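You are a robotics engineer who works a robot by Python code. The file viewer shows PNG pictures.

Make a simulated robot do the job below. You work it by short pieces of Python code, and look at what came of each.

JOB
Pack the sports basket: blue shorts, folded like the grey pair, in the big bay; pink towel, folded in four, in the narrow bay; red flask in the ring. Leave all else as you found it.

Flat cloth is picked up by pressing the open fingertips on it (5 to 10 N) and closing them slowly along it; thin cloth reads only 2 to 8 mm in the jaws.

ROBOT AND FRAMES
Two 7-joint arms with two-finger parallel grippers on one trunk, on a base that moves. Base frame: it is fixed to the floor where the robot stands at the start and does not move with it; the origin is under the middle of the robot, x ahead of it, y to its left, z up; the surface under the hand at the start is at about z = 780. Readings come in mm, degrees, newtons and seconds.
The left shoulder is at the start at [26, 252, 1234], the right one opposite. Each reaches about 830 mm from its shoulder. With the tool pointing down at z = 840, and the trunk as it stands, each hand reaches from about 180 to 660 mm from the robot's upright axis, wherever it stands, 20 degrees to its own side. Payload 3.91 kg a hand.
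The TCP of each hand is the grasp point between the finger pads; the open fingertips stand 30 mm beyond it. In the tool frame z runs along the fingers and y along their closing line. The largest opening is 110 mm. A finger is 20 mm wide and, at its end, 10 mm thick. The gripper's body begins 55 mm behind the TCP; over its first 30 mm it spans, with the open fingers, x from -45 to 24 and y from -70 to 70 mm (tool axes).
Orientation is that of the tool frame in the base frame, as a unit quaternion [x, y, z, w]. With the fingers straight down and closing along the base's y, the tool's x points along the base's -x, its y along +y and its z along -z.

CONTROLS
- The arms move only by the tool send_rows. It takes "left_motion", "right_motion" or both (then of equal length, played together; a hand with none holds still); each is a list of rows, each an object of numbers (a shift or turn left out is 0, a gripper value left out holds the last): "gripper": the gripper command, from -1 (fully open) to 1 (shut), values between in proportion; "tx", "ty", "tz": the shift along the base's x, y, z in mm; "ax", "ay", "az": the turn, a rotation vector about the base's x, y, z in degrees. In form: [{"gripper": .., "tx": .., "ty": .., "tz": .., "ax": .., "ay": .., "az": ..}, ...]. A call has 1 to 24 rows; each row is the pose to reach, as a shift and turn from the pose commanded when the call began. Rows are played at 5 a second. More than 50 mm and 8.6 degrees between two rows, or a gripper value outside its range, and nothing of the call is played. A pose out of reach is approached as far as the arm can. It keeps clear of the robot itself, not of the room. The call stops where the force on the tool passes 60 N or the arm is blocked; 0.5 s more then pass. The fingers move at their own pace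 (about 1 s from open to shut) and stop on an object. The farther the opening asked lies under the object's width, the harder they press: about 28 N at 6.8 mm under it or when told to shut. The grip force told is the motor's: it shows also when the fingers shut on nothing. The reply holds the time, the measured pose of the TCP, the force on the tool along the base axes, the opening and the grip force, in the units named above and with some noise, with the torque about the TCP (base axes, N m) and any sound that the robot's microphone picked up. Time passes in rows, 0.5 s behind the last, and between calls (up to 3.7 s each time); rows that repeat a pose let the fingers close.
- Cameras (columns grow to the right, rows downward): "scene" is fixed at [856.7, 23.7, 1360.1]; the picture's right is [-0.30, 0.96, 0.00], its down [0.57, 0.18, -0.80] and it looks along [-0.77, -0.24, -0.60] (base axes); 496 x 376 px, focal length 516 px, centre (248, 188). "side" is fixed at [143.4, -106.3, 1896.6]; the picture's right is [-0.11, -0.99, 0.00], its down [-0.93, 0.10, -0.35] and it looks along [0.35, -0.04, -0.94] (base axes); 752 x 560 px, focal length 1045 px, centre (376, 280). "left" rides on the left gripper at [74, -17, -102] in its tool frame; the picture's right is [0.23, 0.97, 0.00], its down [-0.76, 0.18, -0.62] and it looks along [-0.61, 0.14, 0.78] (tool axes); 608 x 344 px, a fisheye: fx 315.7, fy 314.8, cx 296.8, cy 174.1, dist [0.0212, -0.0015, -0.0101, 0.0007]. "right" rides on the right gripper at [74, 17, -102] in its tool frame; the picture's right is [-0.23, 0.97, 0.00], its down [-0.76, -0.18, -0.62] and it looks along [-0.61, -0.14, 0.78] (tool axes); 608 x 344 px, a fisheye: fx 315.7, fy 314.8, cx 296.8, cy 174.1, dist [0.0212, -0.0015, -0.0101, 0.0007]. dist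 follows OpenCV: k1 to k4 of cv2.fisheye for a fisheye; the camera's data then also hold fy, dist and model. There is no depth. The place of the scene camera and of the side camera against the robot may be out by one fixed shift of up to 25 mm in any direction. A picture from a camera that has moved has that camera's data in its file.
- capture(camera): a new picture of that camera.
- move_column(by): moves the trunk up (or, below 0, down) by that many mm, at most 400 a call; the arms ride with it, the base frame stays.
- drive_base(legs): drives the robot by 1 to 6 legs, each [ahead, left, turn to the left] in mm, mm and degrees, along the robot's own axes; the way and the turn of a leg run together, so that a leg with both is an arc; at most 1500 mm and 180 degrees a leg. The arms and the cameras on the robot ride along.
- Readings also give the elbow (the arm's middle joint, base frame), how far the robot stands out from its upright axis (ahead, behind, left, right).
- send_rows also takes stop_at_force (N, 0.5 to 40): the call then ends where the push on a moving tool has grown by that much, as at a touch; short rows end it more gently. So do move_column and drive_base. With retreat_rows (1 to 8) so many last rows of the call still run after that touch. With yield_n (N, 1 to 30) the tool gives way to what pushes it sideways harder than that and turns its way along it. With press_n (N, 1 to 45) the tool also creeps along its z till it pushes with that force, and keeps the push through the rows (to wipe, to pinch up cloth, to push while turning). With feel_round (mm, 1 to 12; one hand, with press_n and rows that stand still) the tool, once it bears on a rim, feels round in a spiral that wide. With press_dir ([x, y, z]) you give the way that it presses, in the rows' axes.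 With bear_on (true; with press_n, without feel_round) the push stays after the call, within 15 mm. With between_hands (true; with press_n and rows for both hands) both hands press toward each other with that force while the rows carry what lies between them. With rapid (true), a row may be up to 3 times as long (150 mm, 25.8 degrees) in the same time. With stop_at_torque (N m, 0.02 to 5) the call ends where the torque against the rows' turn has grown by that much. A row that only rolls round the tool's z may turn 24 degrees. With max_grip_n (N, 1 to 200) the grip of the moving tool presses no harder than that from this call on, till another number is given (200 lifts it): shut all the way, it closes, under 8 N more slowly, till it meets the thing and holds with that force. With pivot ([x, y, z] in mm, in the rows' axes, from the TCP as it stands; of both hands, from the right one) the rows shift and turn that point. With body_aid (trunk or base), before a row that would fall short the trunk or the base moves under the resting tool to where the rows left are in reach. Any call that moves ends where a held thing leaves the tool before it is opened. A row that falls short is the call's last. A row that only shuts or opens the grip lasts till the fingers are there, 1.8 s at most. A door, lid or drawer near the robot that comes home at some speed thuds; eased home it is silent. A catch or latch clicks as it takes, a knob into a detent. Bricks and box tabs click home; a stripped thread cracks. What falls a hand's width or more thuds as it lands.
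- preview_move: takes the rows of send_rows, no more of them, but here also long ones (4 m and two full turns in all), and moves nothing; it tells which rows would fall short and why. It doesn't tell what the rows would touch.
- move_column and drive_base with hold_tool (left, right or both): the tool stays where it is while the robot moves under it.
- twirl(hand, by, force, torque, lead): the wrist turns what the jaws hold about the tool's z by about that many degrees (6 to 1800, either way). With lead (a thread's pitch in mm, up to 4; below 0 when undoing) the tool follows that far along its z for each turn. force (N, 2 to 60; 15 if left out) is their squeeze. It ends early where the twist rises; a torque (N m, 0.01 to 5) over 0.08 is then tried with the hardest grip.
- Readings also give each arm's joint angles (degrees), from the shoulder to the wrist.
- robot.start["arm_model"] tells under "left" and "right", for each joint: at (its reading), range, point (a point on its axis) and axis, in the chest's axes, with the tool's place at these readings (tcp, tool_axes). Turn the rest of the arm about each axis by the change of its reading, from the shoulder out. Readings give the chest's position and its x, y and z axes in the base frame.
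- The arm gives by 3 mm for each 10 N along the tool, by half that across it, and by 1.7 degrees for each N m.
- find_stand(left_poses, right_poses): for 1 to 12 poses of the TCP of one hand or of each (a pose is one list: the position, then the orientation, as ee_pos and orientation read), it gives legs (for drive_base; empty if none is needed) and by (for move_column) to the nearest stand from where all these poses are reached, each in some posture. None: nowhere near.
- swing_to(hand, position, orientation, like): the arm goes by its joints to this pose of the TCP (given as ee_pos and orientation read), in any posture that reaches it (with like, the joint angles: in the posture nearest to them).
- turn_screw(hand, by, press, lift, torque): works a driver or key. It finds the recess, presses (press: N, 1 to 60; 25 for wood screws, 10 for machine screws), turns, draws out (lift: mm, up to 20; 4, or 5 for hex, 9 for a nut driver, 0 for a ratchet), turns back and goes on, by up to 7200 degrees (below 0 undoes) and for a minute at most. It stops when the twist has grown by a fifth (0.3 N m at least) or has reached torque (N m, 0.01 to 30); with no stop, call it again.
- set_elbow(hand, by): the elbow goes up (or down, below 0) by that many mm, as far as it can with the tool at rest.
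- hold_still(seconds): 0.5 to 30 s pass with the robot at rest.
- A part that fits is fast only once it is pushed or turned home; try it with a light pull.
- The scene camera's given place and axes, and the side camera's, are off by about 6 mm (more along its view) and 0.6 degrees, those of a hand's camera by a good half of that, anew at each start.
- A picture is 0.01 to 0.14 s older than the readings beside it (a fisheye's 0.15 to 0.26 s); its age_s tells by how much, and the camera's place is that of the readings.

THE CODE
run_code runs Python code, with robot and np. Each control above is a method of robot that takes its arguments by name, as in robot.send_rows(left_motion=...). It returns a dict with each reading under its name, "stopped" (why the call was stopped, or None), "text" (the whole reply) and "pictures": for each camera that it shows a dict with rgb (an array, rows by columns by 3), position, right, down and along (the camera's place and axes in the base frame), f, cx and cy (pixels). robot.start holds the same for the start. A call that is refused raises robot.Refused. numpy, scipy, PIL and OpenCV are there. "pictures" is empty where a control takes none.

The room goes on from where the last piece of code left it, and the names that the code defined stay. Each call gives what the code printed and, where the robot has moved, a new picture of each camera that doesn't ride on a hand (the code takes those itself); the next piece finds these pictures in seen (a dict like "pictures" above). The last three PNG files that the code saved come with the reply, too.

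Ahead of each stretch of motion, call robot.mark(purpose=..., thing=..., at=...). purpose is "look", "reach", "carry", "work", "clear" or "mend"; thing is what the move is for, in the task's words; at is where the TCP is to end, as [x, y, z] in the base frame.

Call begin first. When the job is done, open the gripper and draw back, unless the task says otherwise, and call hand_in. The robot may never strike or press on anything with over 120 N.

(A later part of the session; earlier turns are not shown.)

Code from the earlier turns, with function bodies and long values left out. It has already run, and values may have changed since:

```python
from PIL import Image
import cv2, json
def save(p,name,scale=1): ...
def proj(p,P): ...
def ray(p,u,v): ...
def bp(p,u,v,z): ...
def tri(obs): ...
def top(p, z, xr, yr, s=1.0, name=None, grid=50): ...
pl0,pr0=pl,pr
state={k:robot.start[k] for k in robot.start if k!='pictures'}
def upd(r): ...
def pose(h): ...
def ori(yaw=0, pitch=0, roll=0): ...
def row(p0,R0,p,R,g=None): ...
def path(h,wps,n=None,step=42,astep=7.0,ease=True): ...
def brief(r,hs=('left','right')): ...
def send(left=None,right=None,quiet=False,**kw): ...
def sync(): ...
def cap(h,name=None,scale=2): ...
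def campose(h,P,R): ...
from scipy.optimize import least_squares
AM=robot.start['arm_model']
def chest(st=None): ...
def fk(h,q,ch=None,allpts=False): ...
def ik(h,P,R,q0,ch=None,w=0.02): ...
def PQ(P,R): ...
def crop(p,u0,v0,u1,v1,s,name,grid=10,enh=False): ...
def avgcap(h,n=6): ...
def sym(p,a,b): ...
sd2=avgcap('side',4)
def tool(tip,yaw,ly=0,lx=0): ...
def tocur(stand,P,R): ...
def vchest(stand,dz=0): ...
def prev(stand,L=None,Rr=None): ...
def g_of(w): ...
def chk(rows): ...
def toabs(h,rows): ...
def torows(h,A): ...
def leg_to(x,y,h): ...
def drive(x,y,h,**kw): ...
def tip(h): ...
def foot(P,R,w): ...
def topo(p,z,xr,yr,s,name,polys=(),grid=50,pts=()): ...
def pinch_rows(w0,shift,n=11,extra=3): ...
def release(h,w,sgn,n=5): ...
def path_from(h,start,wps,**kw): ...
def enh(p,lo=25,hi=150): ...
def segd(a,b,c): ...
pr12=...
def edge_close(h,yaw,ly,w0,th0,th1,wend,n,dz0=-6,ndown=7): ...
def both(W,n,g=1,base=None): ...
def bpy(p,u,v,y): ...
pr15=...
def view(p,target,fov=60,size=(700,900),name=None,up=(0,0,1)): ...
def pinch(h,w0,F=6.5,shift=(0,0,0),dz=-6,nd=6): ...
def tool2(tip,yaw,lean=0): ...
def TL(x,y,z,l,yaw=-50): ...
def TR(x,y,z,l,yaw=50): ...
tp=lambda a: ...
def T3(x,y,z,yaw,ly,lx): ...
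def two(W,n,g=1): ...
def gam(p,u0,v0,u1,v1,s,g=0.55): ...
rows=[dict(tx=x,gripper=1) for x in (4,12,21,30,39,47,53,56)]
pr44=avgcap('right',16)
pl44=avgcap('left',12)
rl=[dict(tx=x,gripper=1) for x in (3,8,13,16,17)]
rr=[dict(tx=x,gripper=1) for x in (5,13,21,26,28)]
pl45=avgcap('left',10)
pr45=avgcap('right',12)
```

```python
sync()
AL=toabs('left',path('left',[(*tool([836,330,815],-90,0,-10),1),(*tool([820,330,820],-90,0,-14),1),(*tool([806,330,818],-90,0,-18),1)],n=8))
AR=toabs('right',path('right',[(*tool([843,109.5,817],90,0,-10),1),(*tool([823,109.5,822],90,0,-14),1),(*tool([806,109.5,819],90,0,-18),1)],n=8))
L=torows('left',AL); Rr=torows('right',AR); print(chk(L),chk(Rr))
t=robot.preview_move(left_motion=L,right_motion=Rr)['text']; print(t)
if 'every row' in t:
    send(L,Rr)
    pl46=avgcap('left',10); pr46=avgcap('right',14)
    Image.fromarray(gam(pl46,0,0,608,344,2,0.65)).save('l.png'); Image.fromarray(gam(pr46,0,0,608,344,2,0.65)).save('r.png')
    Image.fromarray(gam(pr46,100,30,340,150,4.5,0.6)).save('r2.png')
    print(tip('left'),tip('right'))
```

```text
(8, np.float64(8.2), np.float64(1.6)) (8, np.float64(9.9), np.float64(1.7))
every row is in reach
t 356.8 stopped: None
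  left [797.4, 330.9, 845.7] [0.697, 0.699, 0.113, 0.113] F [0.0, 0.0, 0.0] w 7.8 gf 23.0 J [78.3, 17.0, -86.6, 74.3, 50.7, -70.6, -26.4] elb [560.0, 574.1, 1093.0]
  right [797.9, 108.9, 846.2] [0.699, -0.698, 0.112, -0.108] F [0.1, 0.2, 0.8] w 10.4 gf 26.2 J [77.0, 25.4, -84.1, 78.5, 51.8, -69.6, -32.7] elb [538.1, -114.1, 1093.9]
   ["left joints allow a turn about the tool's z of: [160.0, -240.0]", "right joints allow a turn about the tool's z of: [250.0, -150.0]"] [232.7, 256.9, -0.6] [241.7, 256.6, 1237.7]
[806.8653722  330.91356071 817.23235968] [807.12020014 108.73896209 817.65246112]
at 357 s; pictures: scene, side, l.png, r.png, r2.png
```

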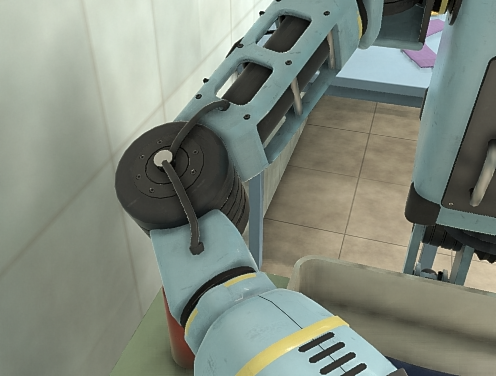

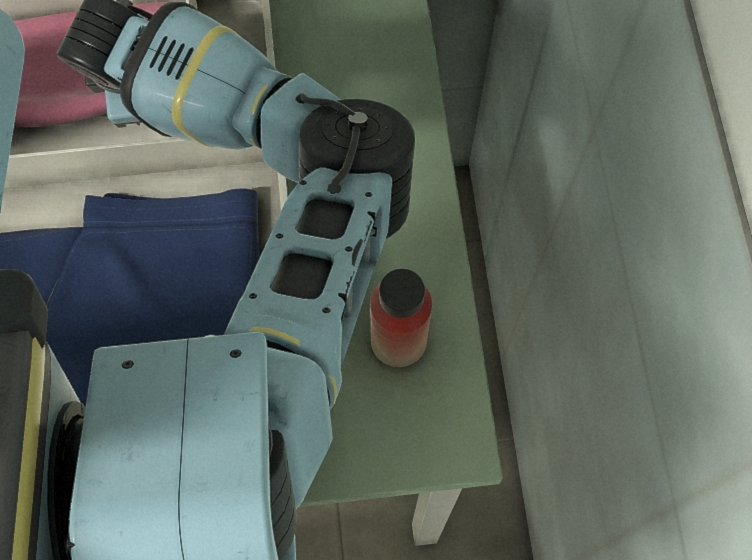

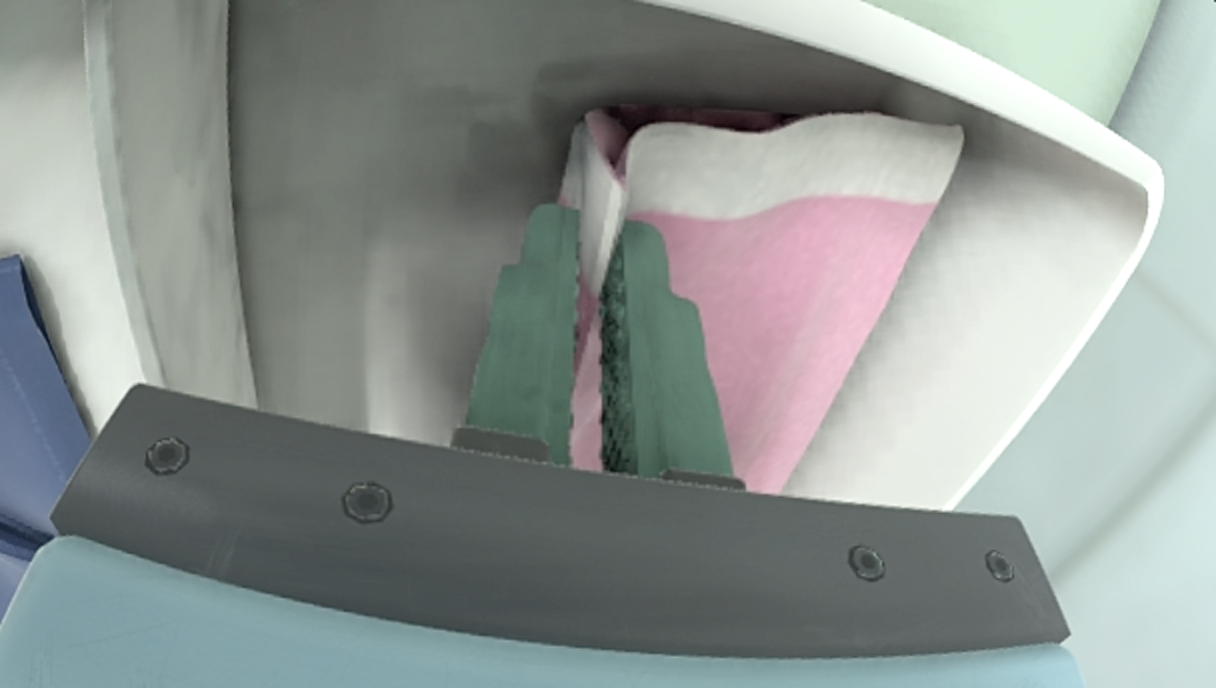

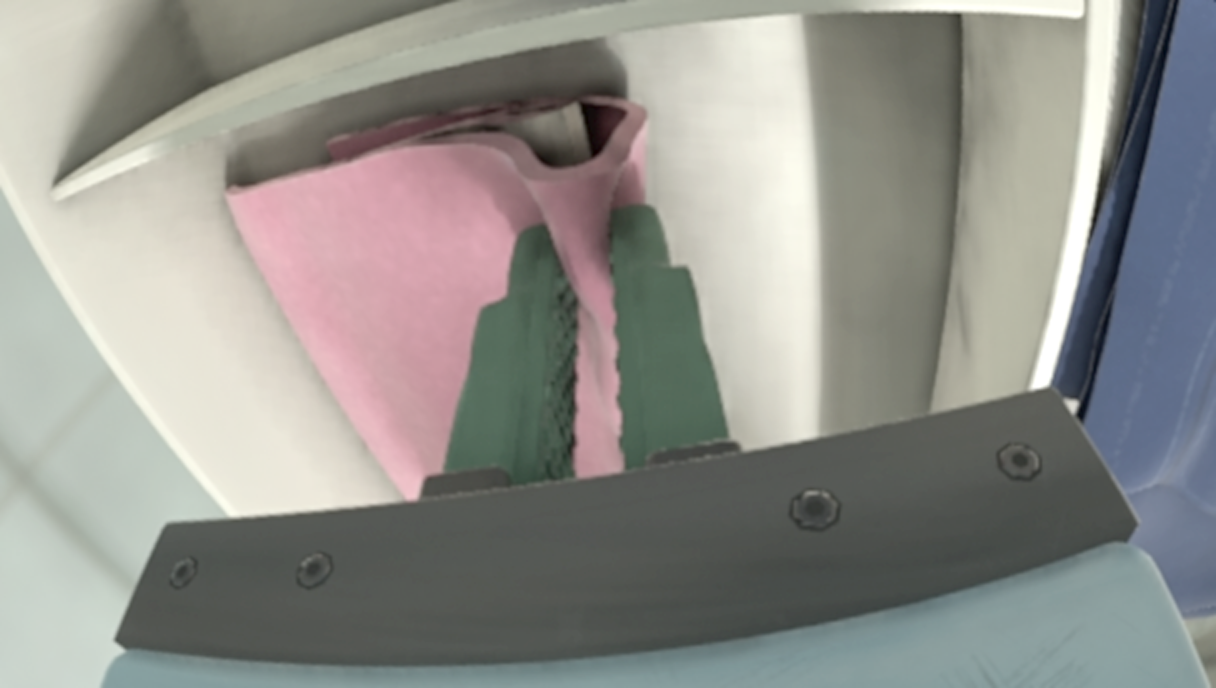

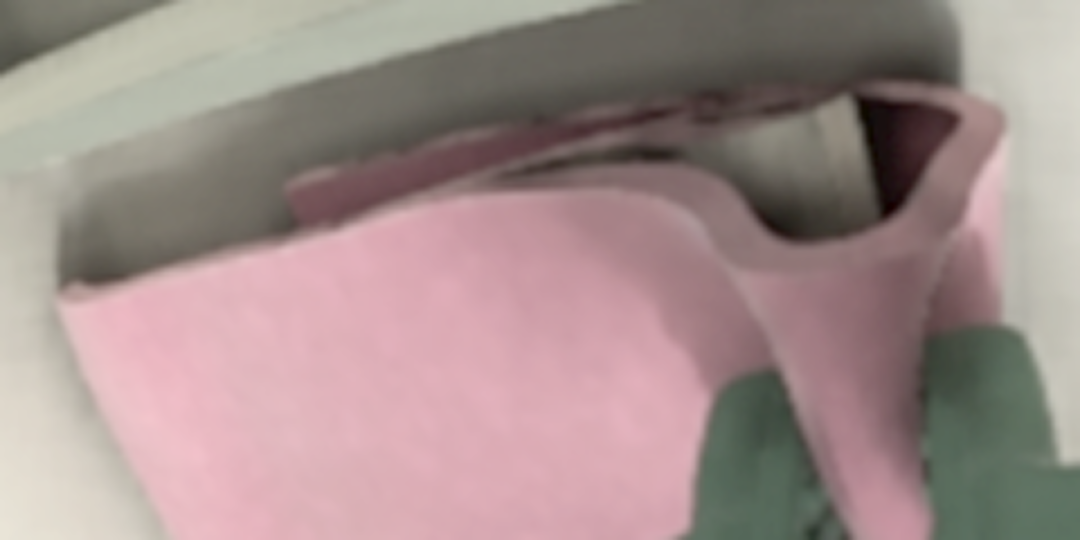

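```python
robot.mark(purpose='clear',thing='pink towel',at=[760,330,940])
def seq(h,y,yaw,dz):
    T=lambda x,z,l,g:(*tool([x,y,z+dz],yaw,0,l),g)
    return [T(803,814,-18.5,1),T(797,810.5,-19,1),T(793,809,-19,1),T(793,809,-19,1),
            T(793,810,-19,g_of(16)),T(793,812,-19,g_of(26)),T(793,814,-19,g_of(34)),T(793,815,-19,g_of(36)),T(792,818,-19,g_of(36)),
            T(788,825,-18,g_of(36)),T(782,836,-16,g_of(36)),T(777,850,-14,g_of(36)),T(776,870,-12,g_of(36)),T(778,892,-10,g_of(44)),T(781,910,-9,g_of(60)),T(783,920,-8,g_of(70))]
AL=seq('left',330,-90,0); AR=seq('right',109,90,0.5)
# clearance of the near finger and rail to the divider's top
m=1e9
for P,R,g in AL:
    w=8 if g==1 else (1-g)/2*110
    d=R.inv().apply(np.array([719.5,330,865])-P); s=30-d[2]   # distance behind the tips
    lat=abs(d[1])
    c=(lat-w/2-(12 if s<25 else 20)) if s<85 else lat-70
    if 0<s<85: c=min(c,85-s+max(0,lat-70)) 
    if s>0: m=min(m,c)
    print(round(s),round(lat),round(c),end=' | ')
print('min',m)
L=torows('left',AL); Rr=torows('right',AR); print(chk(L),chk(Rr))
t=robot.preview_move(left_motion=L,right_motion=Rr)['text']; print(t)
if 'every row' in t and m>4:
    send(L,Rr)
    pl47=avgcap('left',8); pr47=avgcap('right',8)
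    Image.fromarray(gam(pl47,0,0,608,344,2,0.7)).save('l.png'); Image.fromarray(gam(pr47,0,0,608,344,2,0.7)).save('r.png')
    print(tip('left'),tip('right'))
```

```text
75 63 10 | 77 56 8 | 77 51 8 | 77 51 8 | 76 52 9 | 74 52 11 | 72 53 13 | 71 53 14 | 68 53 15 | 59 53 15 | 45 52 14 | 28 52 14 | 7 56 26 | -16 62 28 | -35 68 26 | -46 71 24 | min 8.121700413837246
(16, np.float64(22.4), np.float64(2.0)) (16, np.float64(22.4), np.float64(2.0))
every row is in reach
t 360.6 stopped: None
  left [779.1, 331.4, 948.7] [0.705, 0.706, 0.05, 0.052] F [0.0, 0.1, -0.3] w 69.9 gf 0.0 J [86.5, 18.9, -80.5, 80.3, 66.1, -86.5, -29.2] elb [574.9, 584.9, 1140.9]
  right [779.9, 108.4, 948.6] [-0.705, 0.706, -0.051, 0.051] F [0.1, 0.3, 0.5] w 69.6 gf 0.1 J [85.5, 27.4, -78.9, 84.5, 66.8, -86.0, -34.9] elb [551.8, -126.1, 1141.1]
   ["left joints allow a turn about the tool's z of: [140.0, -240.0]", "right joints allow a turn about the tool's z of: [260.0, -140.0]"] [232.7, 256.9, -0.6] [241.3, 256.5, 1238.2]
[783.41485062 331.31845423 919.0120325 ] [784.21479929 108.39694203 918.9119132 ]
at 361 s; pictures: scene, side, l.png, r.png
```

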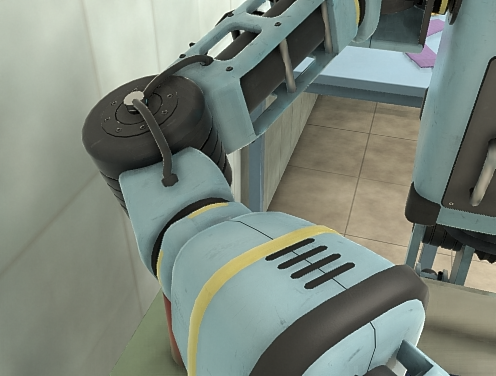

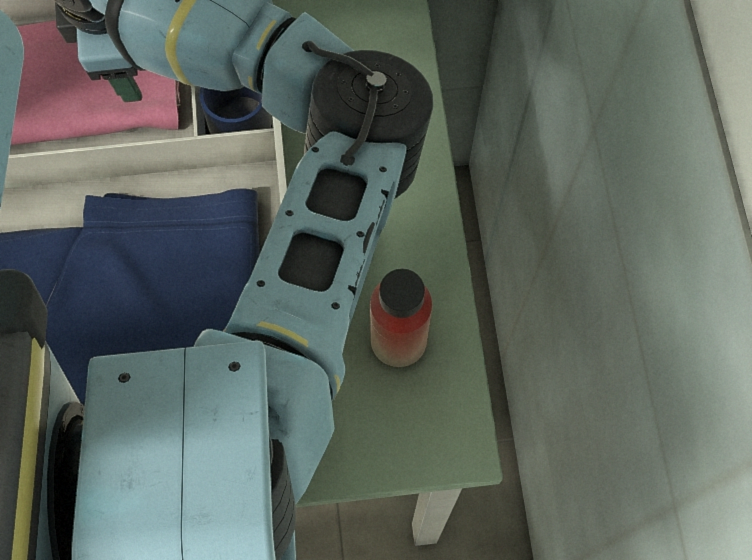

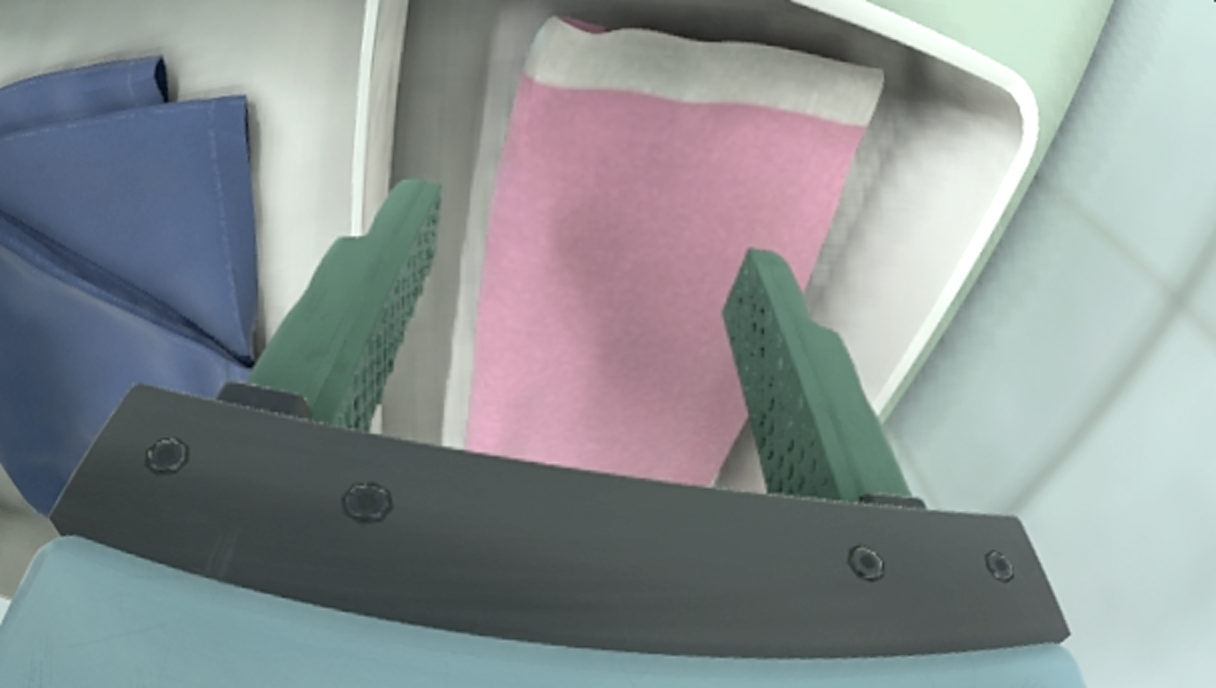

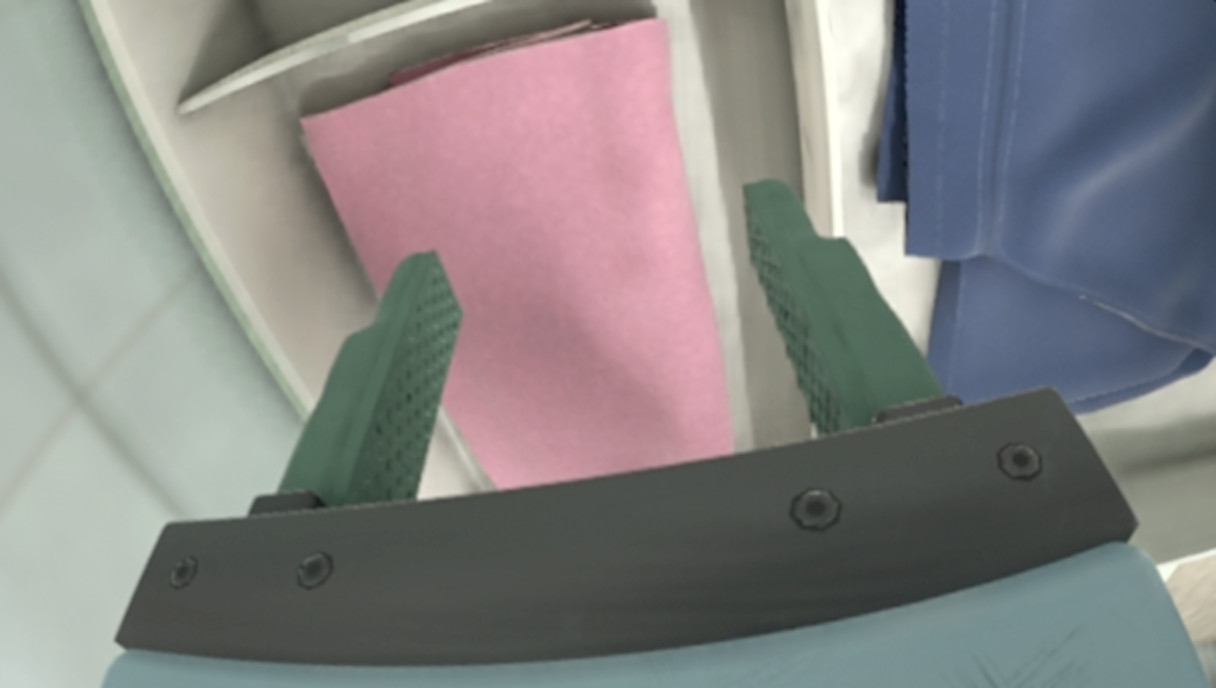

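```python
a=topo(pl47,808,(700,980),(30,420),1.6,'a.png'); b=topo(pr47,808,(700,980),(30,420),1.6,'b.png')
for nm,p,pts in(('L',pl47,[(883,70),(555,16),(467,447),(712,485)]),('R',pr47,[(302,120),(389,74),(665,20),(590,22),(733,452),(497,488)])):
    for u,v in pts:
        print(nm,(u,v),[np.round(bp(p,u/2,v/2,z)) for z in(810,803,795)])
pr47=avgcap('right',16)
Image.fromarray(gam(pr47,135,0,355,90,5,0.6)).save('r2.png')
Image.fromarray(np.hstack([a,b])).save('ab.png')
crop(seen['side'],0,0,280,170,4,'s.png')
```

```text
L (883, 70) [array([916., 382., 810.]), array([921., 382., 803.]), array([927., 381., 795.])]
L (555, 16) [array([777., 368., 810.]), array([778., 367., 803.]), array([779., 365., 795.])]
L (467, 447) [array([773., 135., 810.]), array([774., 127., 803.]), array([775., 118., 795.])]
L (712, 485) [array([935., 108., 810.]), array([940.,  99., 803.]), array([947.,  89., 795.])]
R (302, 120) [array([928.,  79., 810.]), array([934.,  81., 803.]), array([940.,  82., 795.])]
R (389, 74) [array([878.,  72., 810.]), array([882.,  73., 803.]), array([886.,  74., 795.])]
R (665, 20) [array([765.,  76., 810.]), array([766.,  77., 803.]), array([766.,  78., 795.])]
R (590, 22) [array([792.,  71., 810.]), array([794.,  72., 803.]), array([795.,  74., 795.])]
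R (733, 452) [array([765., 310., 810.]), array([766., 318., 803.]), array([766., 327., 795.])]
R (497, 488) [array([919., 335., 810.]), array([924., 344., 803.]), array([930., 354., 795.])]
at 361 s; pictures: r2.png, ab.png, s.png
```

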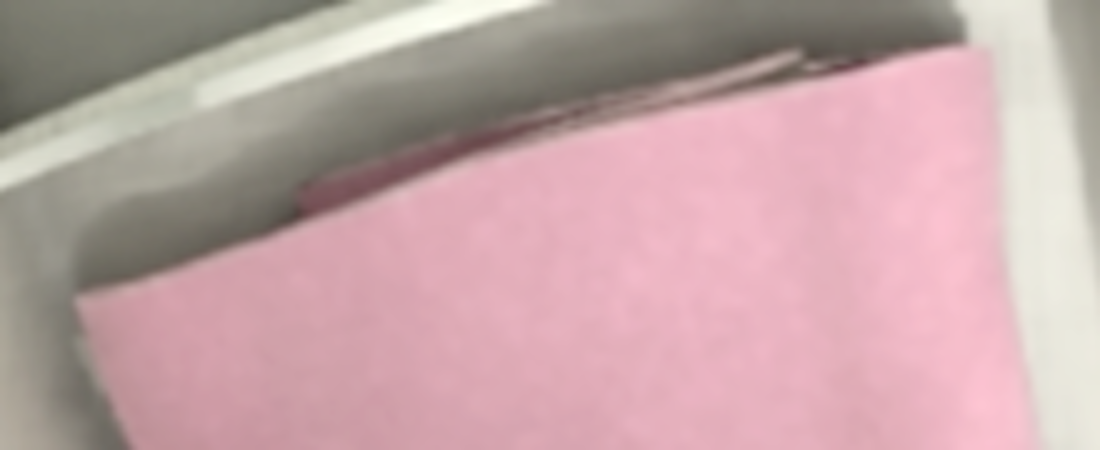

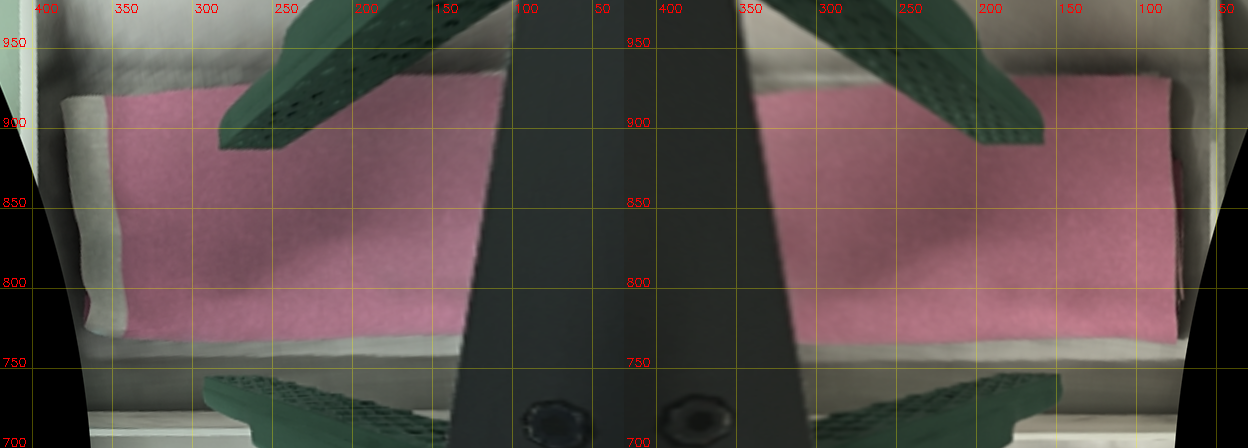

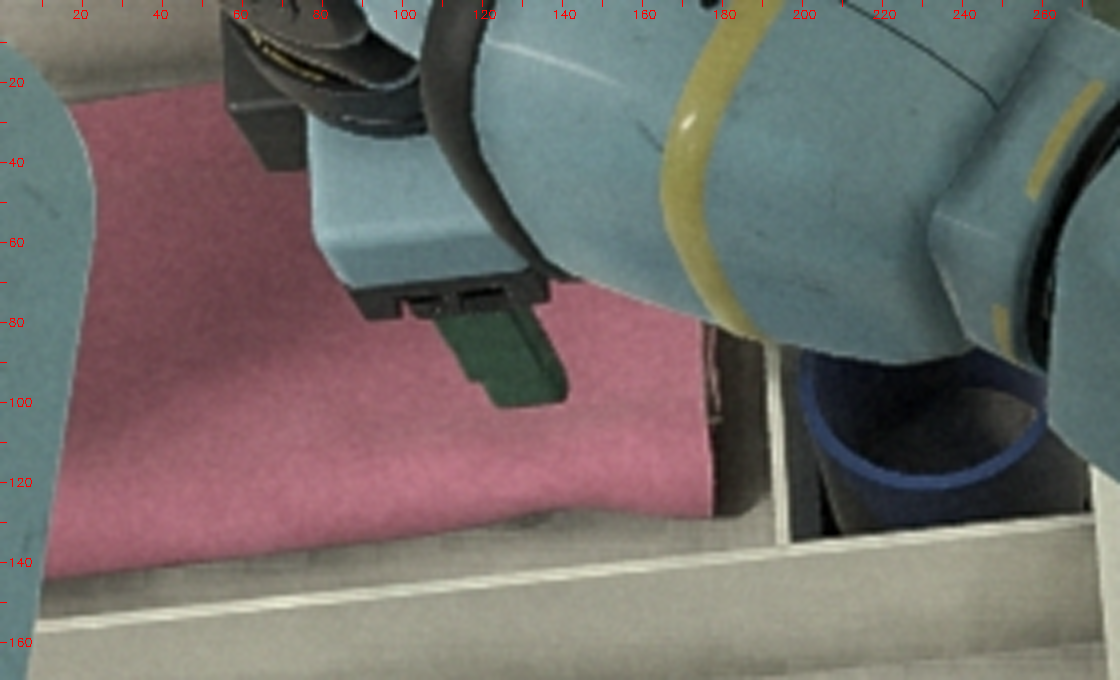

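```python
RC=np.array([760,-5,875.]); FC=np.array([485,-168,900.])
def around(p,C,half,s):
    u,v=np.array(proj(p,C)).ravel()[:2]; u=int(u); v=int(v)
    H,W=np.asarray(p['rgb']).shape[:2]
    u0=max(0,min(W-2*half,u-half)); v0=max(0,min(H-2*half,v-half))
    return gam(p,u0,v0,u0+2*half,v0+2*half,s,0.6),(u0,v0)
ims=[]
for nm in ['pr0','pr12','pr15','sd2']:
    p=globals()[nm]; im,o=around(p,RC,60,4); ims.append(im); print(nm,o,np.round(p['position']),np.round(proj(p,RC)))
Image.fromarray(np.vstack([np.hstack(ims[:2]),np.hstack(ims[2:])])).save('a.png')
sdA=avgcap('side',8); scA=avgcap('scene',8)
i1,o1=around(sdA,FC,70,5); i2,o2=around(scA,FC,70,5); print(o1,o2)
Image.fromarray(np.hstack([i1,i2])).save('b.png')
```

```text
pr0 (359, 131) [ 494.  -95. 1139.] [419. 191.]
pr12 (46, 13) [ 514.  -54. 1161.] [106.  74.]
pr15 (32, 20) [ 510.  -49. 1160.] [93. 80.]
sd2 (164, 38) [ 143. -106. 1897.] [224.  99.]
(329, 237) (115, 223)
at 361 s; pictures: a.png, b.png
```

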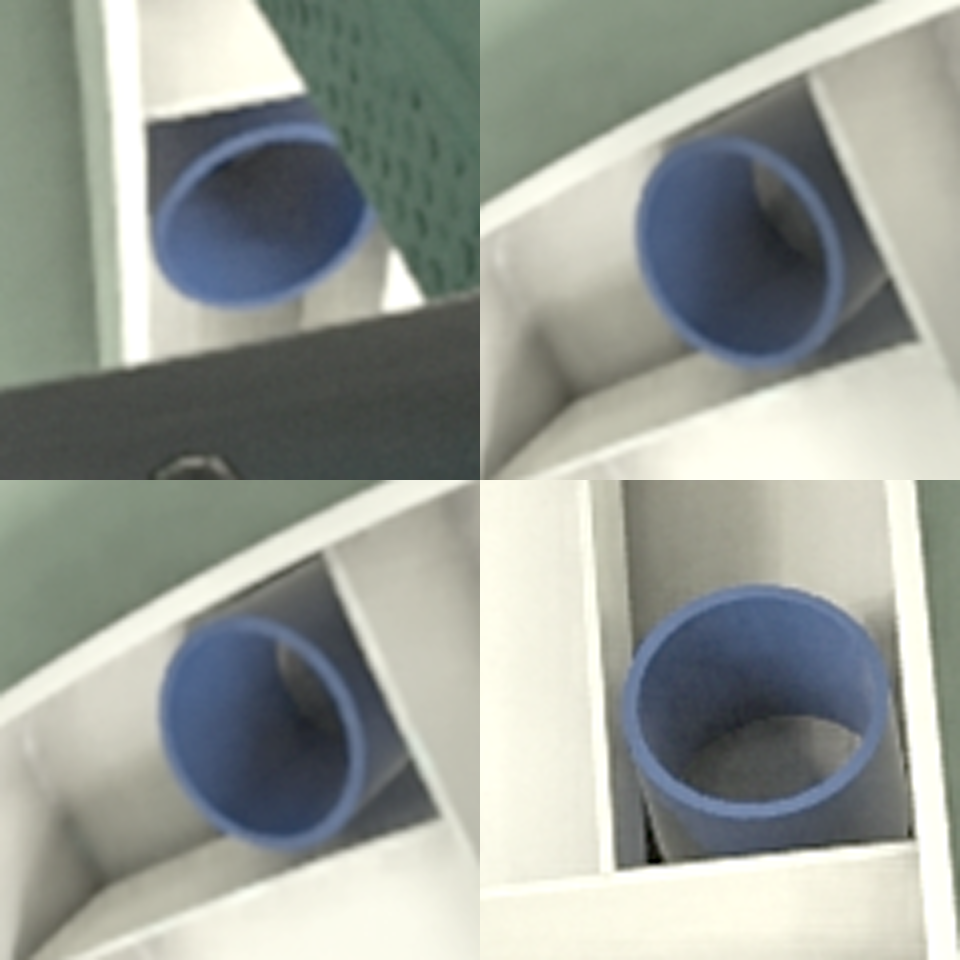

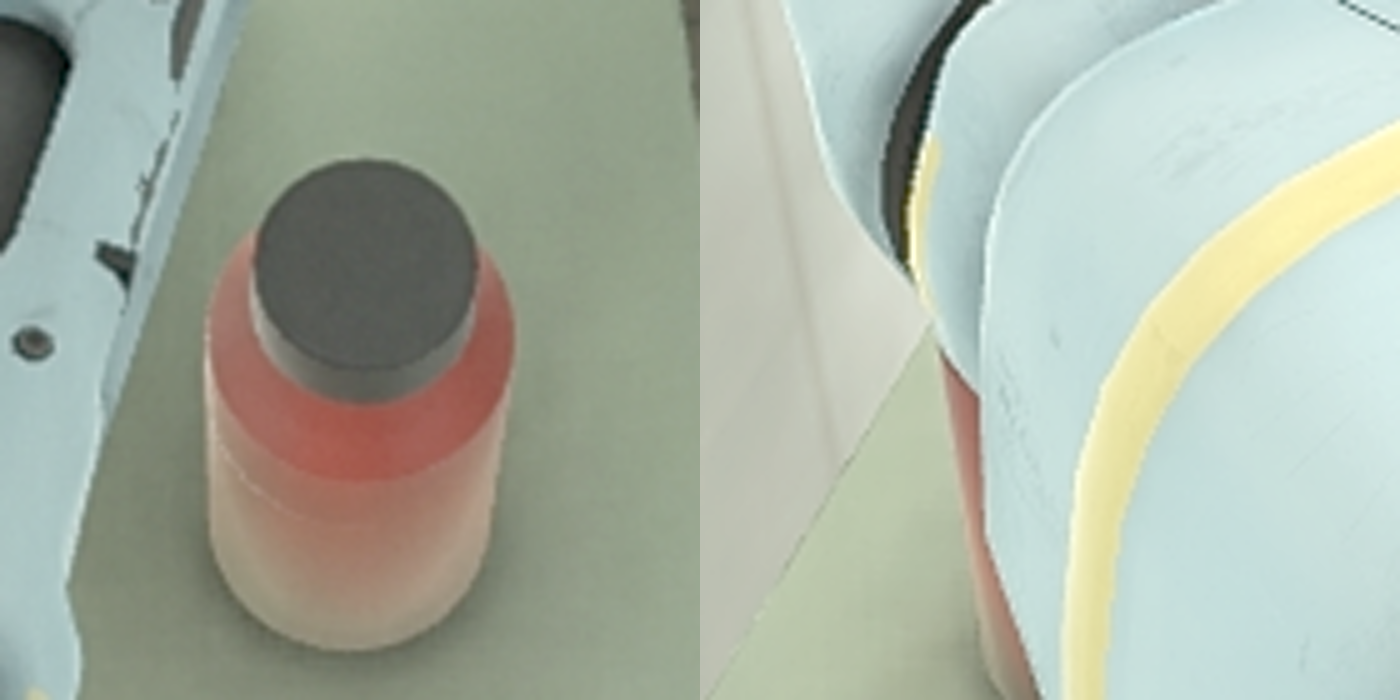

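```python
def circ(p,c,r,n=72):
    t=np.linspace(0,2*np.pi,n,endpoint=False)
    P=np.stack([c[0]+r*np.cos(t),c[1]+r*np.sin(t),np.full(n,c[2])],1)
    return np.array([np.array(proj(p,x)).ravel()[:2] for x in P])
def ext(p,c,r):
    q=circ(p,c,r,180); return q[:,0].min(),q[:,0].max(),q[:,1].min(),q[:,1].max()
o=np.array([329,237])-0.4
def f(x):
    cx,cy,R,rc,zt,zc,zs=x
    e=[]
    a=ext(sdA,(cx,cy,zt),rc); e+=list(np.array(a)-np.array([255/5+o[0],477/5+o[0],158/5+o[1],371/5+o[1]]))
    a=ext(sdA,(cx,cy,zc),rc); e+=[a[3]-(405/5+o[1])]
    a=ext(sdA,(cx,cy,zs),R); e+=[a[0]-(205/5+o[0]),a[1]-(515/5+o[0]),a[3]-(481/5+o[1])]
    a=ext(sdA,(cx,cy,785),R); e+=[a[0]-(208/5+o[0]),a[1]-(491/5+o[0]),a[3]-(651/5+o[1])]
    return e
s=least_squares(f,[485,-168,30,21,948,925,905]); print(np.round(s.x,1),np.round(s.fun,1))
for z in(850,865,880):
    print(z,[np.round(bp(p,u,v,z)) for p,u,v in[(pr0,425.2,184.7),(pr12,111,75.6),(pr15,97.4,82.9),(sd2,232.9,93.1)]])
    c=bp(sd2,232.9,93.1,z); print('  r_out',np.linalg.norm(bp(sd2,(622-480)/4+164,93,z)-bp(sd2,(893-480)/4+164,93,z))/2,'r_in',np.linalg.norm(bp(sd2,(637-480)/4+164,93,z)-bp(sd2,(877-480)/4+164,93,z))/2)
print(AM['right']['range'])
for yaw in(90,60,30,0,-30):
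    for nm,pt in(('flask',[485,-168,930]),('lift',[485,-168,1040]),('ring',[765,-10,1040]),('in',[765,-10,935])):
        P,R=tool(pt,yaw)
        q,e1,e2=ik('right',P,R,state['right_joint angles']); _,_,pts=fk('right',q,None,True)
        print(yaw,nm,q,e1,e2,np.round(pts[3]))
```

```text
[ 486.7 -169.8   31.3   21.7  947.5  926.3  907.3] [-0.3  0.2  0.2 -0.2 -0.   0.   0.4  0.1  0.1 -0.3 -0.1]
850 [array([776.,  12., 850.]), array([776.,   4., 850.]), array([777.,   4., 850.]), array([782., -13., 850.])]
  r_out 38.882598956600205 r_in 34.43477398370496
865 [array([761.,   6., 865.]), array([763.,   1., 865.]), array([764.,   2., 865.]), array([773., -14., 865.])]
  r_out 38.325328763260806 r_in 33.941250565249405
880 [array([747.,   1., 880.]), array([750.,  -1., 880.]), array([751.,  -1., 880.]), array([763., -15., 880.])]
  r_out 37.76805856992143 r_in 33.44772714679386
[[-66.0, 170.0], [-23.0, 147.0], [-147.0, 147.0], [2.0, 144.0], [-164.0, 164.0], [-115.0, 115.0], [-172.0, 172.0]]
90 flask [ 80.4  98.3 -86.9 135.9  77.6 -73.7 -51.1] 0.0 0.0 [ 239. -329. 1242.]
90 lift [ 93.6 101.1 -75.  138.1  95.  -91.9 -53.3] 0.0 0.0 [ 221. -327. 1247.]
90 ring [  94.9   40.8  -71.6   86.5   82.3 -101.9  -46.8] 0.0 0.0 [ 525. -194. 1201.]
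90 in [ 86.   40.7 -75.9  84.9  76.4 -90.9 -48.2] 0.0 0.0 [ 517. -193. 1157.]
60 flask [ 80.9  98.3 -87.4 135.9  77.6 -73.8 -21.1] 0.0 0.0 [ 238. -329. 1242.]
60 lift [ 93.3 101.1 -74.7 138.1  95.  -91.8 -23.3] 0.0 0.0 [ 221. -327. 1248.]
60 ring [  94.1   40.6  -70.4   86.5   81.6 -102.6  -16.9] 0.0 0.0 [ 525. -194. 1198.]
60 in [ 84.6  40.4 -73.8  84.9  75.2 -92.  -18.4] 0.0 0.0 [ 516. -192. 1152.]
30 flask [ 81.4  98.3 -87.8 135.9  77.5 -73.9   8.8] 0.0 0.0 [ 238. -329. 1242.]
30 lift [ 93.1 101.1 -74.5 138.1  95.1 -91.8   6.7] 0.0 0.0 [ 221. -327. 1248.]
30 ring [  93.1   40.3  -68.9   86.5   80.7 -103.4   12.9] 0.0 0.0 [ 525. -192. 1193.]
30 in [ 83.   40.  -71.3  84.9  73.8 -93.4  11.2] 0.0 0.0 [ 515. -190. 1145.]
0 flask [ 82.   98.3 -88.3 135.9  77.5 -74.   38.8] 0.0 0.0 [ 238. -329. 1241.]
0 lift [ 92.8 101.1 -74.3 138.1  95.1 -91.7  36.7] 0.0 0.0 [ 221. -327. 1248.]
0 ring [  91.9   40.   -66.9   86.5   79.6 -104.5   42.7] 0.0 0.0 [ 525. -191. 1189.]
0 in [ 81.   39.4 -68.1  84.9  71.9 -95.1  40.7] 0.0 0.0 [ 514. -188. 1137.]
-30 flask [ 82.5  98.3 -88.8 135.9  77.5 -74.1  68.8] 0.0 0.0 [ 238. -329. 1241.]
-30 lift [ 92.5 101.2 -74.  138.1  95.1 -91.6  66.7] 0.0 0.0 [ 221. -327. 1249.]
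-30 ring [  90.3   39.4  -64.4   86.4   78.1 -105.9   72.4] 0.0 0.0 [ 526. -189. 1182.]
-30 in [ 78.4  38.5 -63.9  84.9  69.4 -97.3  69.9] 0.0 0.0 [ 512. -184. 1126.]
at 361 s; pictures: none, as the robot has not moved
```

```python
robot.mark(purpose='reach',thing='red flask',at=[485,-165,958])
WL=[(*tool([750,335,1000],-90,0,-5),g_of(100)),(*tool([610,345,1060],-90,0,0),g_of(100))]
WR=[(*tool([772,65,985],90,0,-4),g_of(72)),(*tool([730,-45,1025],90,0,0),g_of(72))]
L=path('left',WL,n=9); Rr=path('right',WR,n=9); print(chk(L),chk(Rr))
t=robot.preview_move(left_motion=L,right_motion=Rr)['text']; print(t)
st=(233,395,-0.6); ch=vchest(st)
for nm,pt in(('flask',[485,-165,930]),('lift',[485,-165,1040]),('ring',[765,0,1040]),('in',[765,0,935])):
    P,R=tool(pt,90); q,e1,e2=ik('right',P,R,state['right_joint angles'],ch); print(nm,q,e1,np.round(fk('right',q,ch,True)[2][3]))
if 'every row' in t:
    send(L,Rr)
    pr48=avgcap('right',8); pl48=avgcap('left',4)
    Image.fromarray(gam(pl48,0,0,608,344,2,0.7)).save('l.png'); Image.fromarray(gam(pr48,0,0,608,344,2,0.7)).save('r.png')
```

```text
(9, np.float64(34.4), np.float64(1.1)) (9, np.float64(28.4), np.float64(1.4))
every row is in reach
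flask [ 83.6 105.5 -89.9 115.5  86.4 -70.4 -80.1] 0.0 [ 196. -185. 1255.]
lift [ 94.8 108.4 -78.8 117.3  93.7 -91.2 -81.3] 0.0 [ 177. -181. 1252.]
ring [  94.3   51.9  -70.7   79.8   82.1 -100.7  -64.4] 0.0 [ 479. -104. 1207.]
in [ 85.1  51.4 -74.4  78.1  78.6 -88.6 -65.3] 0.0 [ 474. -102. 1169.]
t 362.8 stopped: None
  left [610.7, 346.8, 1088.7] [0.706, 0.708, 0.004, 0.005] F [0.2, 0.2, -0.3] w 99.9 gf 0.1 J [100.9, 30.3, -78.2, 117.7, 91.7, -100.2, -2.0] elb [567.0, 648.0, 1222.2]
  right [731.3, -45.4, 1053.5] [-0.707, 0.707, -0.003, 0.001] F [0.0, 0.8, -0.2] w 72.5 gf 0.0 J [92.6, 49.7, -72.1, 95.7, 83.2, -99.6, -46.4] elb [489.9, -232.9, 1194.9]
   ["left joints allow a turn about the tool's z of: [170.0, -170.0]", "right joints allow a turn about the tool's z of: [220.0, -120.0]"] [232.7, 256.9, -0.6] [241.9, 256.6, 1237.5]
at 363 s; pictures: scene, side, l.png, r.png
```

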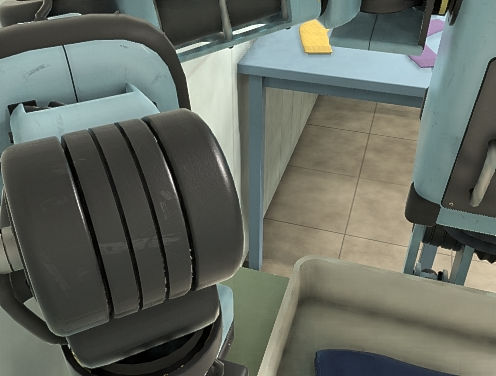

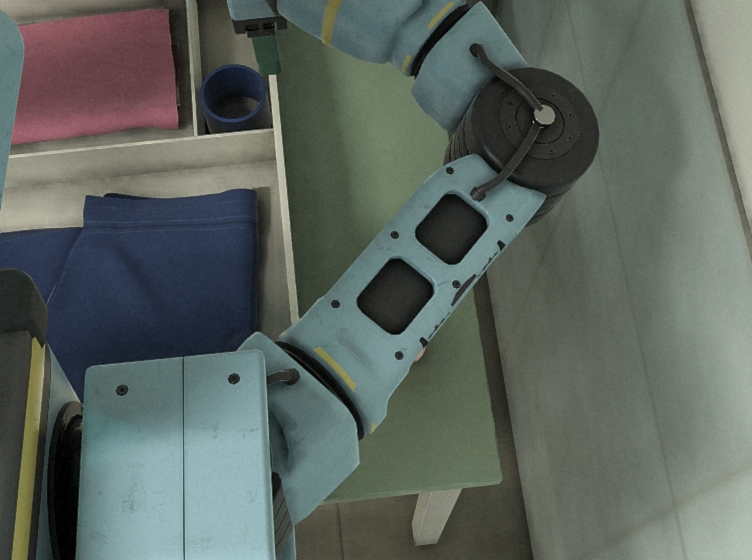

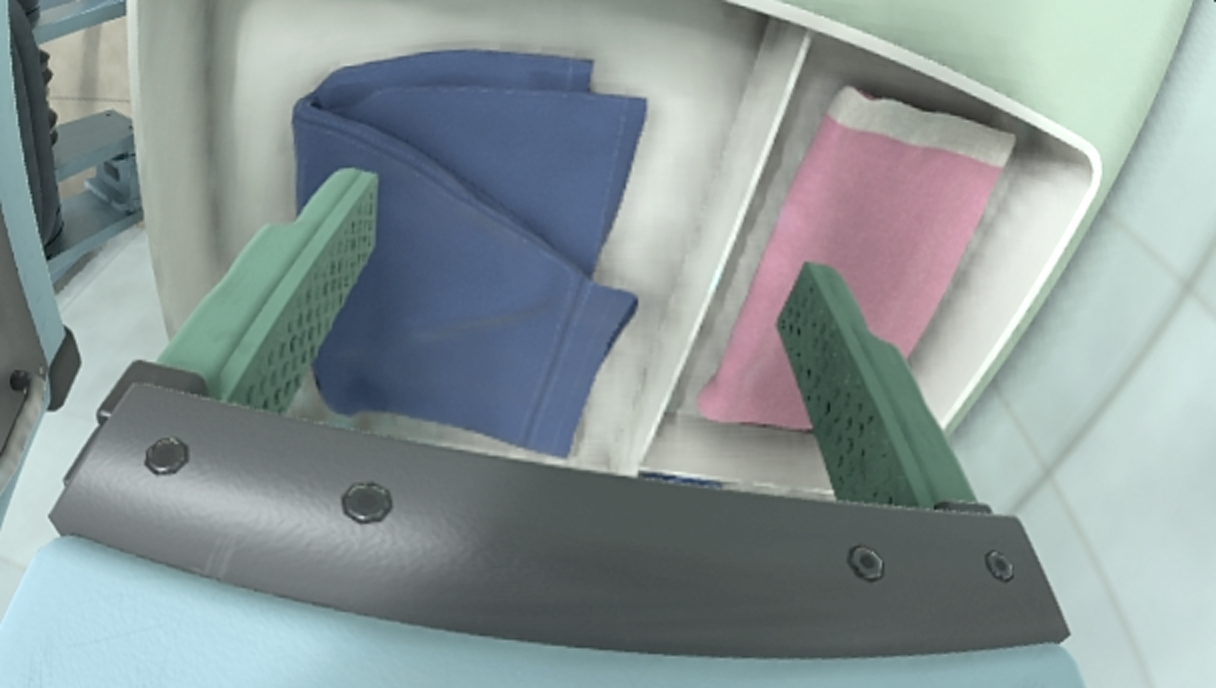

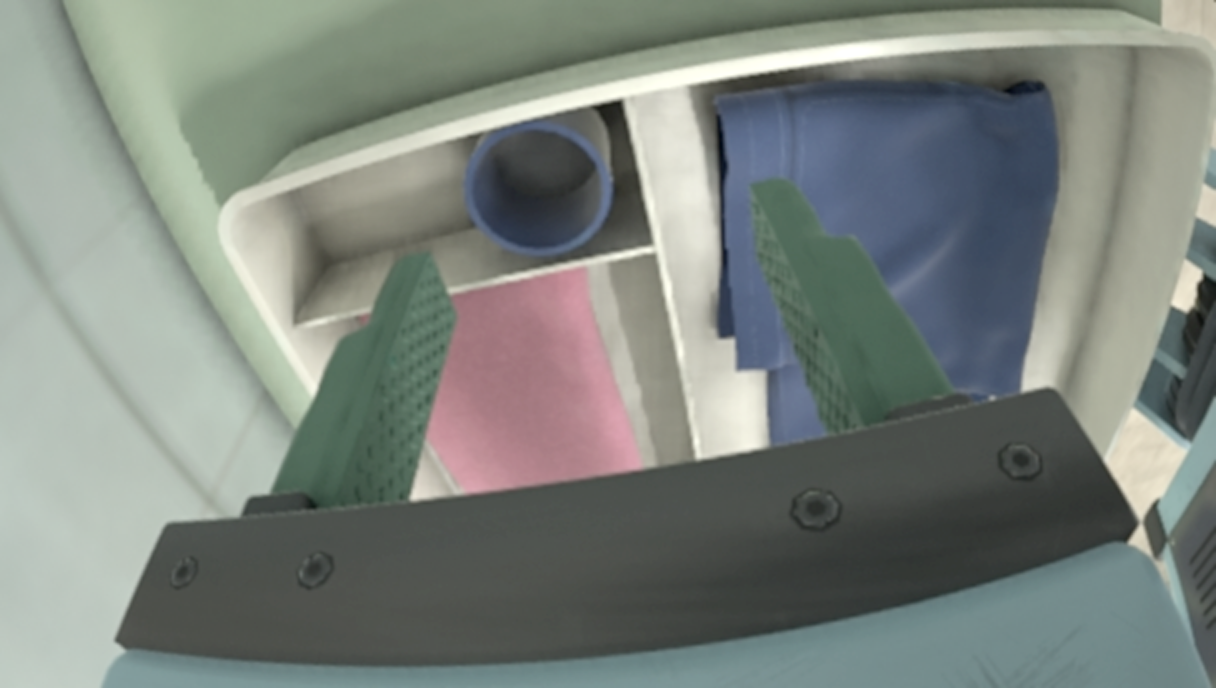

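```python
from scipy.ndimage import map_coordinates, gaussian_filter
from scipy.optimize import minimize
def projm(p,P): return np.array([np.array(proj(p,x)).ravel()[:2] for x in P])
def rimpts(p,c,r,arc=(0,360),n=48,span=5):
    im=np.asarray(p['rgb'],float); B=gaussian_filter(im[...,2]-0.55*im[...,0]-0.2*im[...,1],0.5)
    out=[]
    for a in np.radians(np.linspace(arc[0],arc[1],n,endpoint=False)):
        rr=np.linspace(r-span,r+span,41)
        q=projm(p,np.stack([c[0]+rr*np.cos(a),c[1]+rr*np.sin(a),np.full(len(rr),c[2])],1))
        v=map_coordinates(B,[q[:,1],q[:,0]],order=3); k=int(np.argmax(v))
        if 2<k<38: out.append(q[k])
    return np.array(out)
c0=bp(pr48,269.5,93.5,862); print(c0)
obs=[]
for p,c in((pr48,c0),(pr12,bp(pr12,111,75.6,862)),(pr15,bp(pr15,97.4,82.9,862))):
    obs.append((p,rimpts(p,c,36)))
def fitring(obs,x0,fixz=None):
    def f(x):
        z=x[2] if fixz is None else fixz
        return np.concatenate([[np.linalg.norm(bp(p,u,v,z)[:2]-x[:2])-x[3] for u,v in q] for p,q in obs])
    s=least_squares(f,x0,loss='soft_l1',f_scale=0.5); return np.round(s.x,1),round(float(np.std(s.fun)),2)
print('all',fitring(obs,[768,2,862,36]))
for z in(855,860,865): print(z,[fitring([o],[768,2,z,36],z) for o in obs])
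x,_=fitring(obs,[768,2,862,36])
im=gam(pr48,220,45,320,145,8,0.6).copy()
for r in(34,38.3):
    q=(circ(pr48,x[:3],r)-[220,45]+0.5)*8-0.5
    for u,v in q: cv2.circle(im,(int(u),int(v)),2,(255,0,0),-1)
Image.fromarray(im).save('a.png')
```

```text
[7.70979021e+02 6.32047593e-01 8.62000000e+02]
all (array([773.8,   4.1, 856.4,  35.5]), 0.61)
855 [(array([774.3,   5.2, 855. ,  36.1]), 0.16), (array([774.4,   4. , 855. ,  35.5]), 0.44), (array([775.3,   4.1, 855. ,  35.5]), 0.51)]
860 [(array([773.3,   3.1, 860. ,  35.5]), 0.16), (array([770.1,   3.1, 860.8,  34.9]), 0.43), (array([771. ,   3.2, 859. ,  34.9]), 0.5)]
865 [(array([772.3,   1.1, 865. ,  34.9]), 0.15), (array([765.9,   2.1, 865. ,  34.3]), 0.42), (array([766.6,   2.4, 865. ,  34.3]), 0.49)]
at 363 s; pictures: a.png
```

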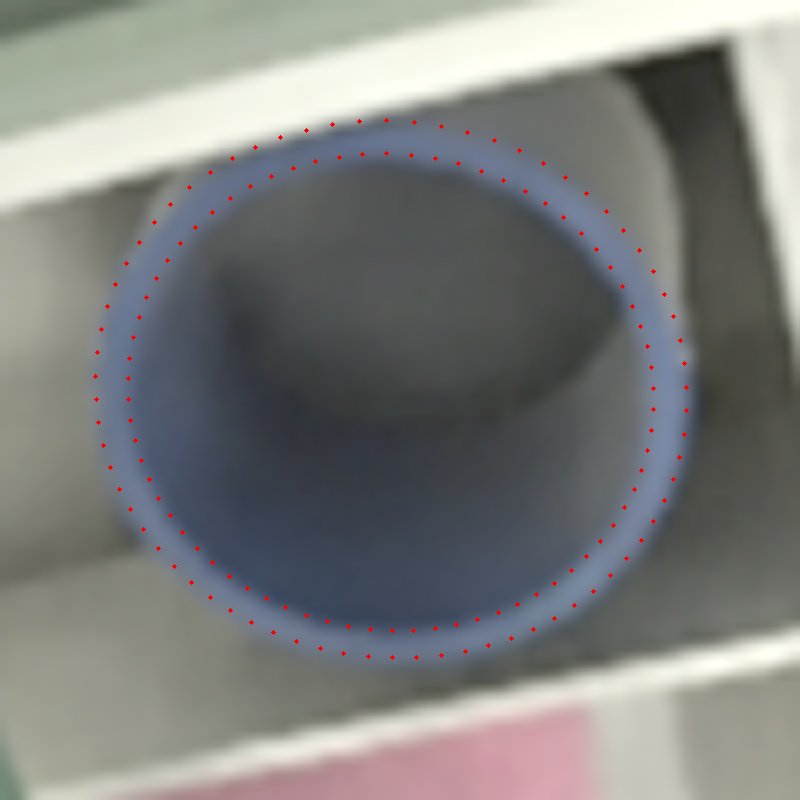

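```python
RING=np.array([774,4.5,856.])
drive(231,392,-0.6,hold_tool='right')
WR=[(*tool([600,-130,1022],90),g_of(72)),(*tool([487,-165,985],90),g_of(72))]
Rr=path('right',WR,n=10); print(chk(Rr))
t=robot.preview_move(right_motion=Rr)['text']; print(t)
q=state['right_joint angles']
for P,R,g in toabs('right',Rr)[::3]:
    q,e1,e2=ik('right',P,R,q); print(np.round(P),q,np.round(fk('right',q,None,True)[2][3]))
if 'every row' in t and state['robot x, y, heading'][1]>370:
    send(None,Rr)
    pr49=avgcap('right',8); Image.fromarray(gam(pr49,0,0,608,344,2,0.7)).save('r.png')
```

```text
leg [ -3.1 135.1   0. ]
t 366.1 stopped: None
  left [609.9, 480.6, 1088.7] [0.707, 0.707, 0.003, 0.004] F [-0.1, 0.2, -0.2] w 99.9 gf 0.1 J [100.7, 30.3, -78.3, 117.5, 91.7, -100.1, -2.2] elb [567.1, 782.1, 1222.9]
  right [730.2, -47.6, 1053.3] [-0.706, 0.708, -0.003, 0.002] F [0.1, 0.8, -0.1] w 72.5 gf 0.0 J [92.0, 60.9, -71.3, 86.3, 83.5, -97.5, -66.6] elb [437.0, -139.9, 1204.9]
   [] [230.9, 391.7, -0.9] [240.2, 391.9, 1238.1]
(10, np.float64(33.3), np.float64(0.1))
every row is in reach
[ 721.  -55. 1053.] [ 91.6  62.9 -71.2  87.8  83.9 -97.4 -67. ] [ 427. -146. 1205.]
[ 642. -110. 1053.] [ 89.1  79.1 -71.4  99.8  87.9 -94.4 -70.6] [ 342. -183. 1220.]
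[ 555. -147. 1044.] [ 87.3  95.7 -74.8 110.6  91.1 -88.3 -75.6] [ 250. -194. 1242.]
[ 487. -165. 1015.] [ 85.7 107.7 -81.6 117.7  90.7 -79.6 -80.5] [ 184. -185. 1260.]
t 368.4 stopped: None
  right [486.5, -165.2, 1015.0] [-0.705, 0.709, 0.0, 0.001] F [0.0, 0.8, -0.4] w 72.5 gf 0.1 J [82.4, 108.0, -79.2, 117.7, 91.4, -78.3, -80.3] elb [184.0, -186.1, 1266.1]
   ["right joints allow a turn about the tool's z of: [250.0, -90.0]"] [230.9, 391.7, -0.9] [240.2, 391.6, 1238.2]
at 368 s; pictures: scene, side, r.png
```

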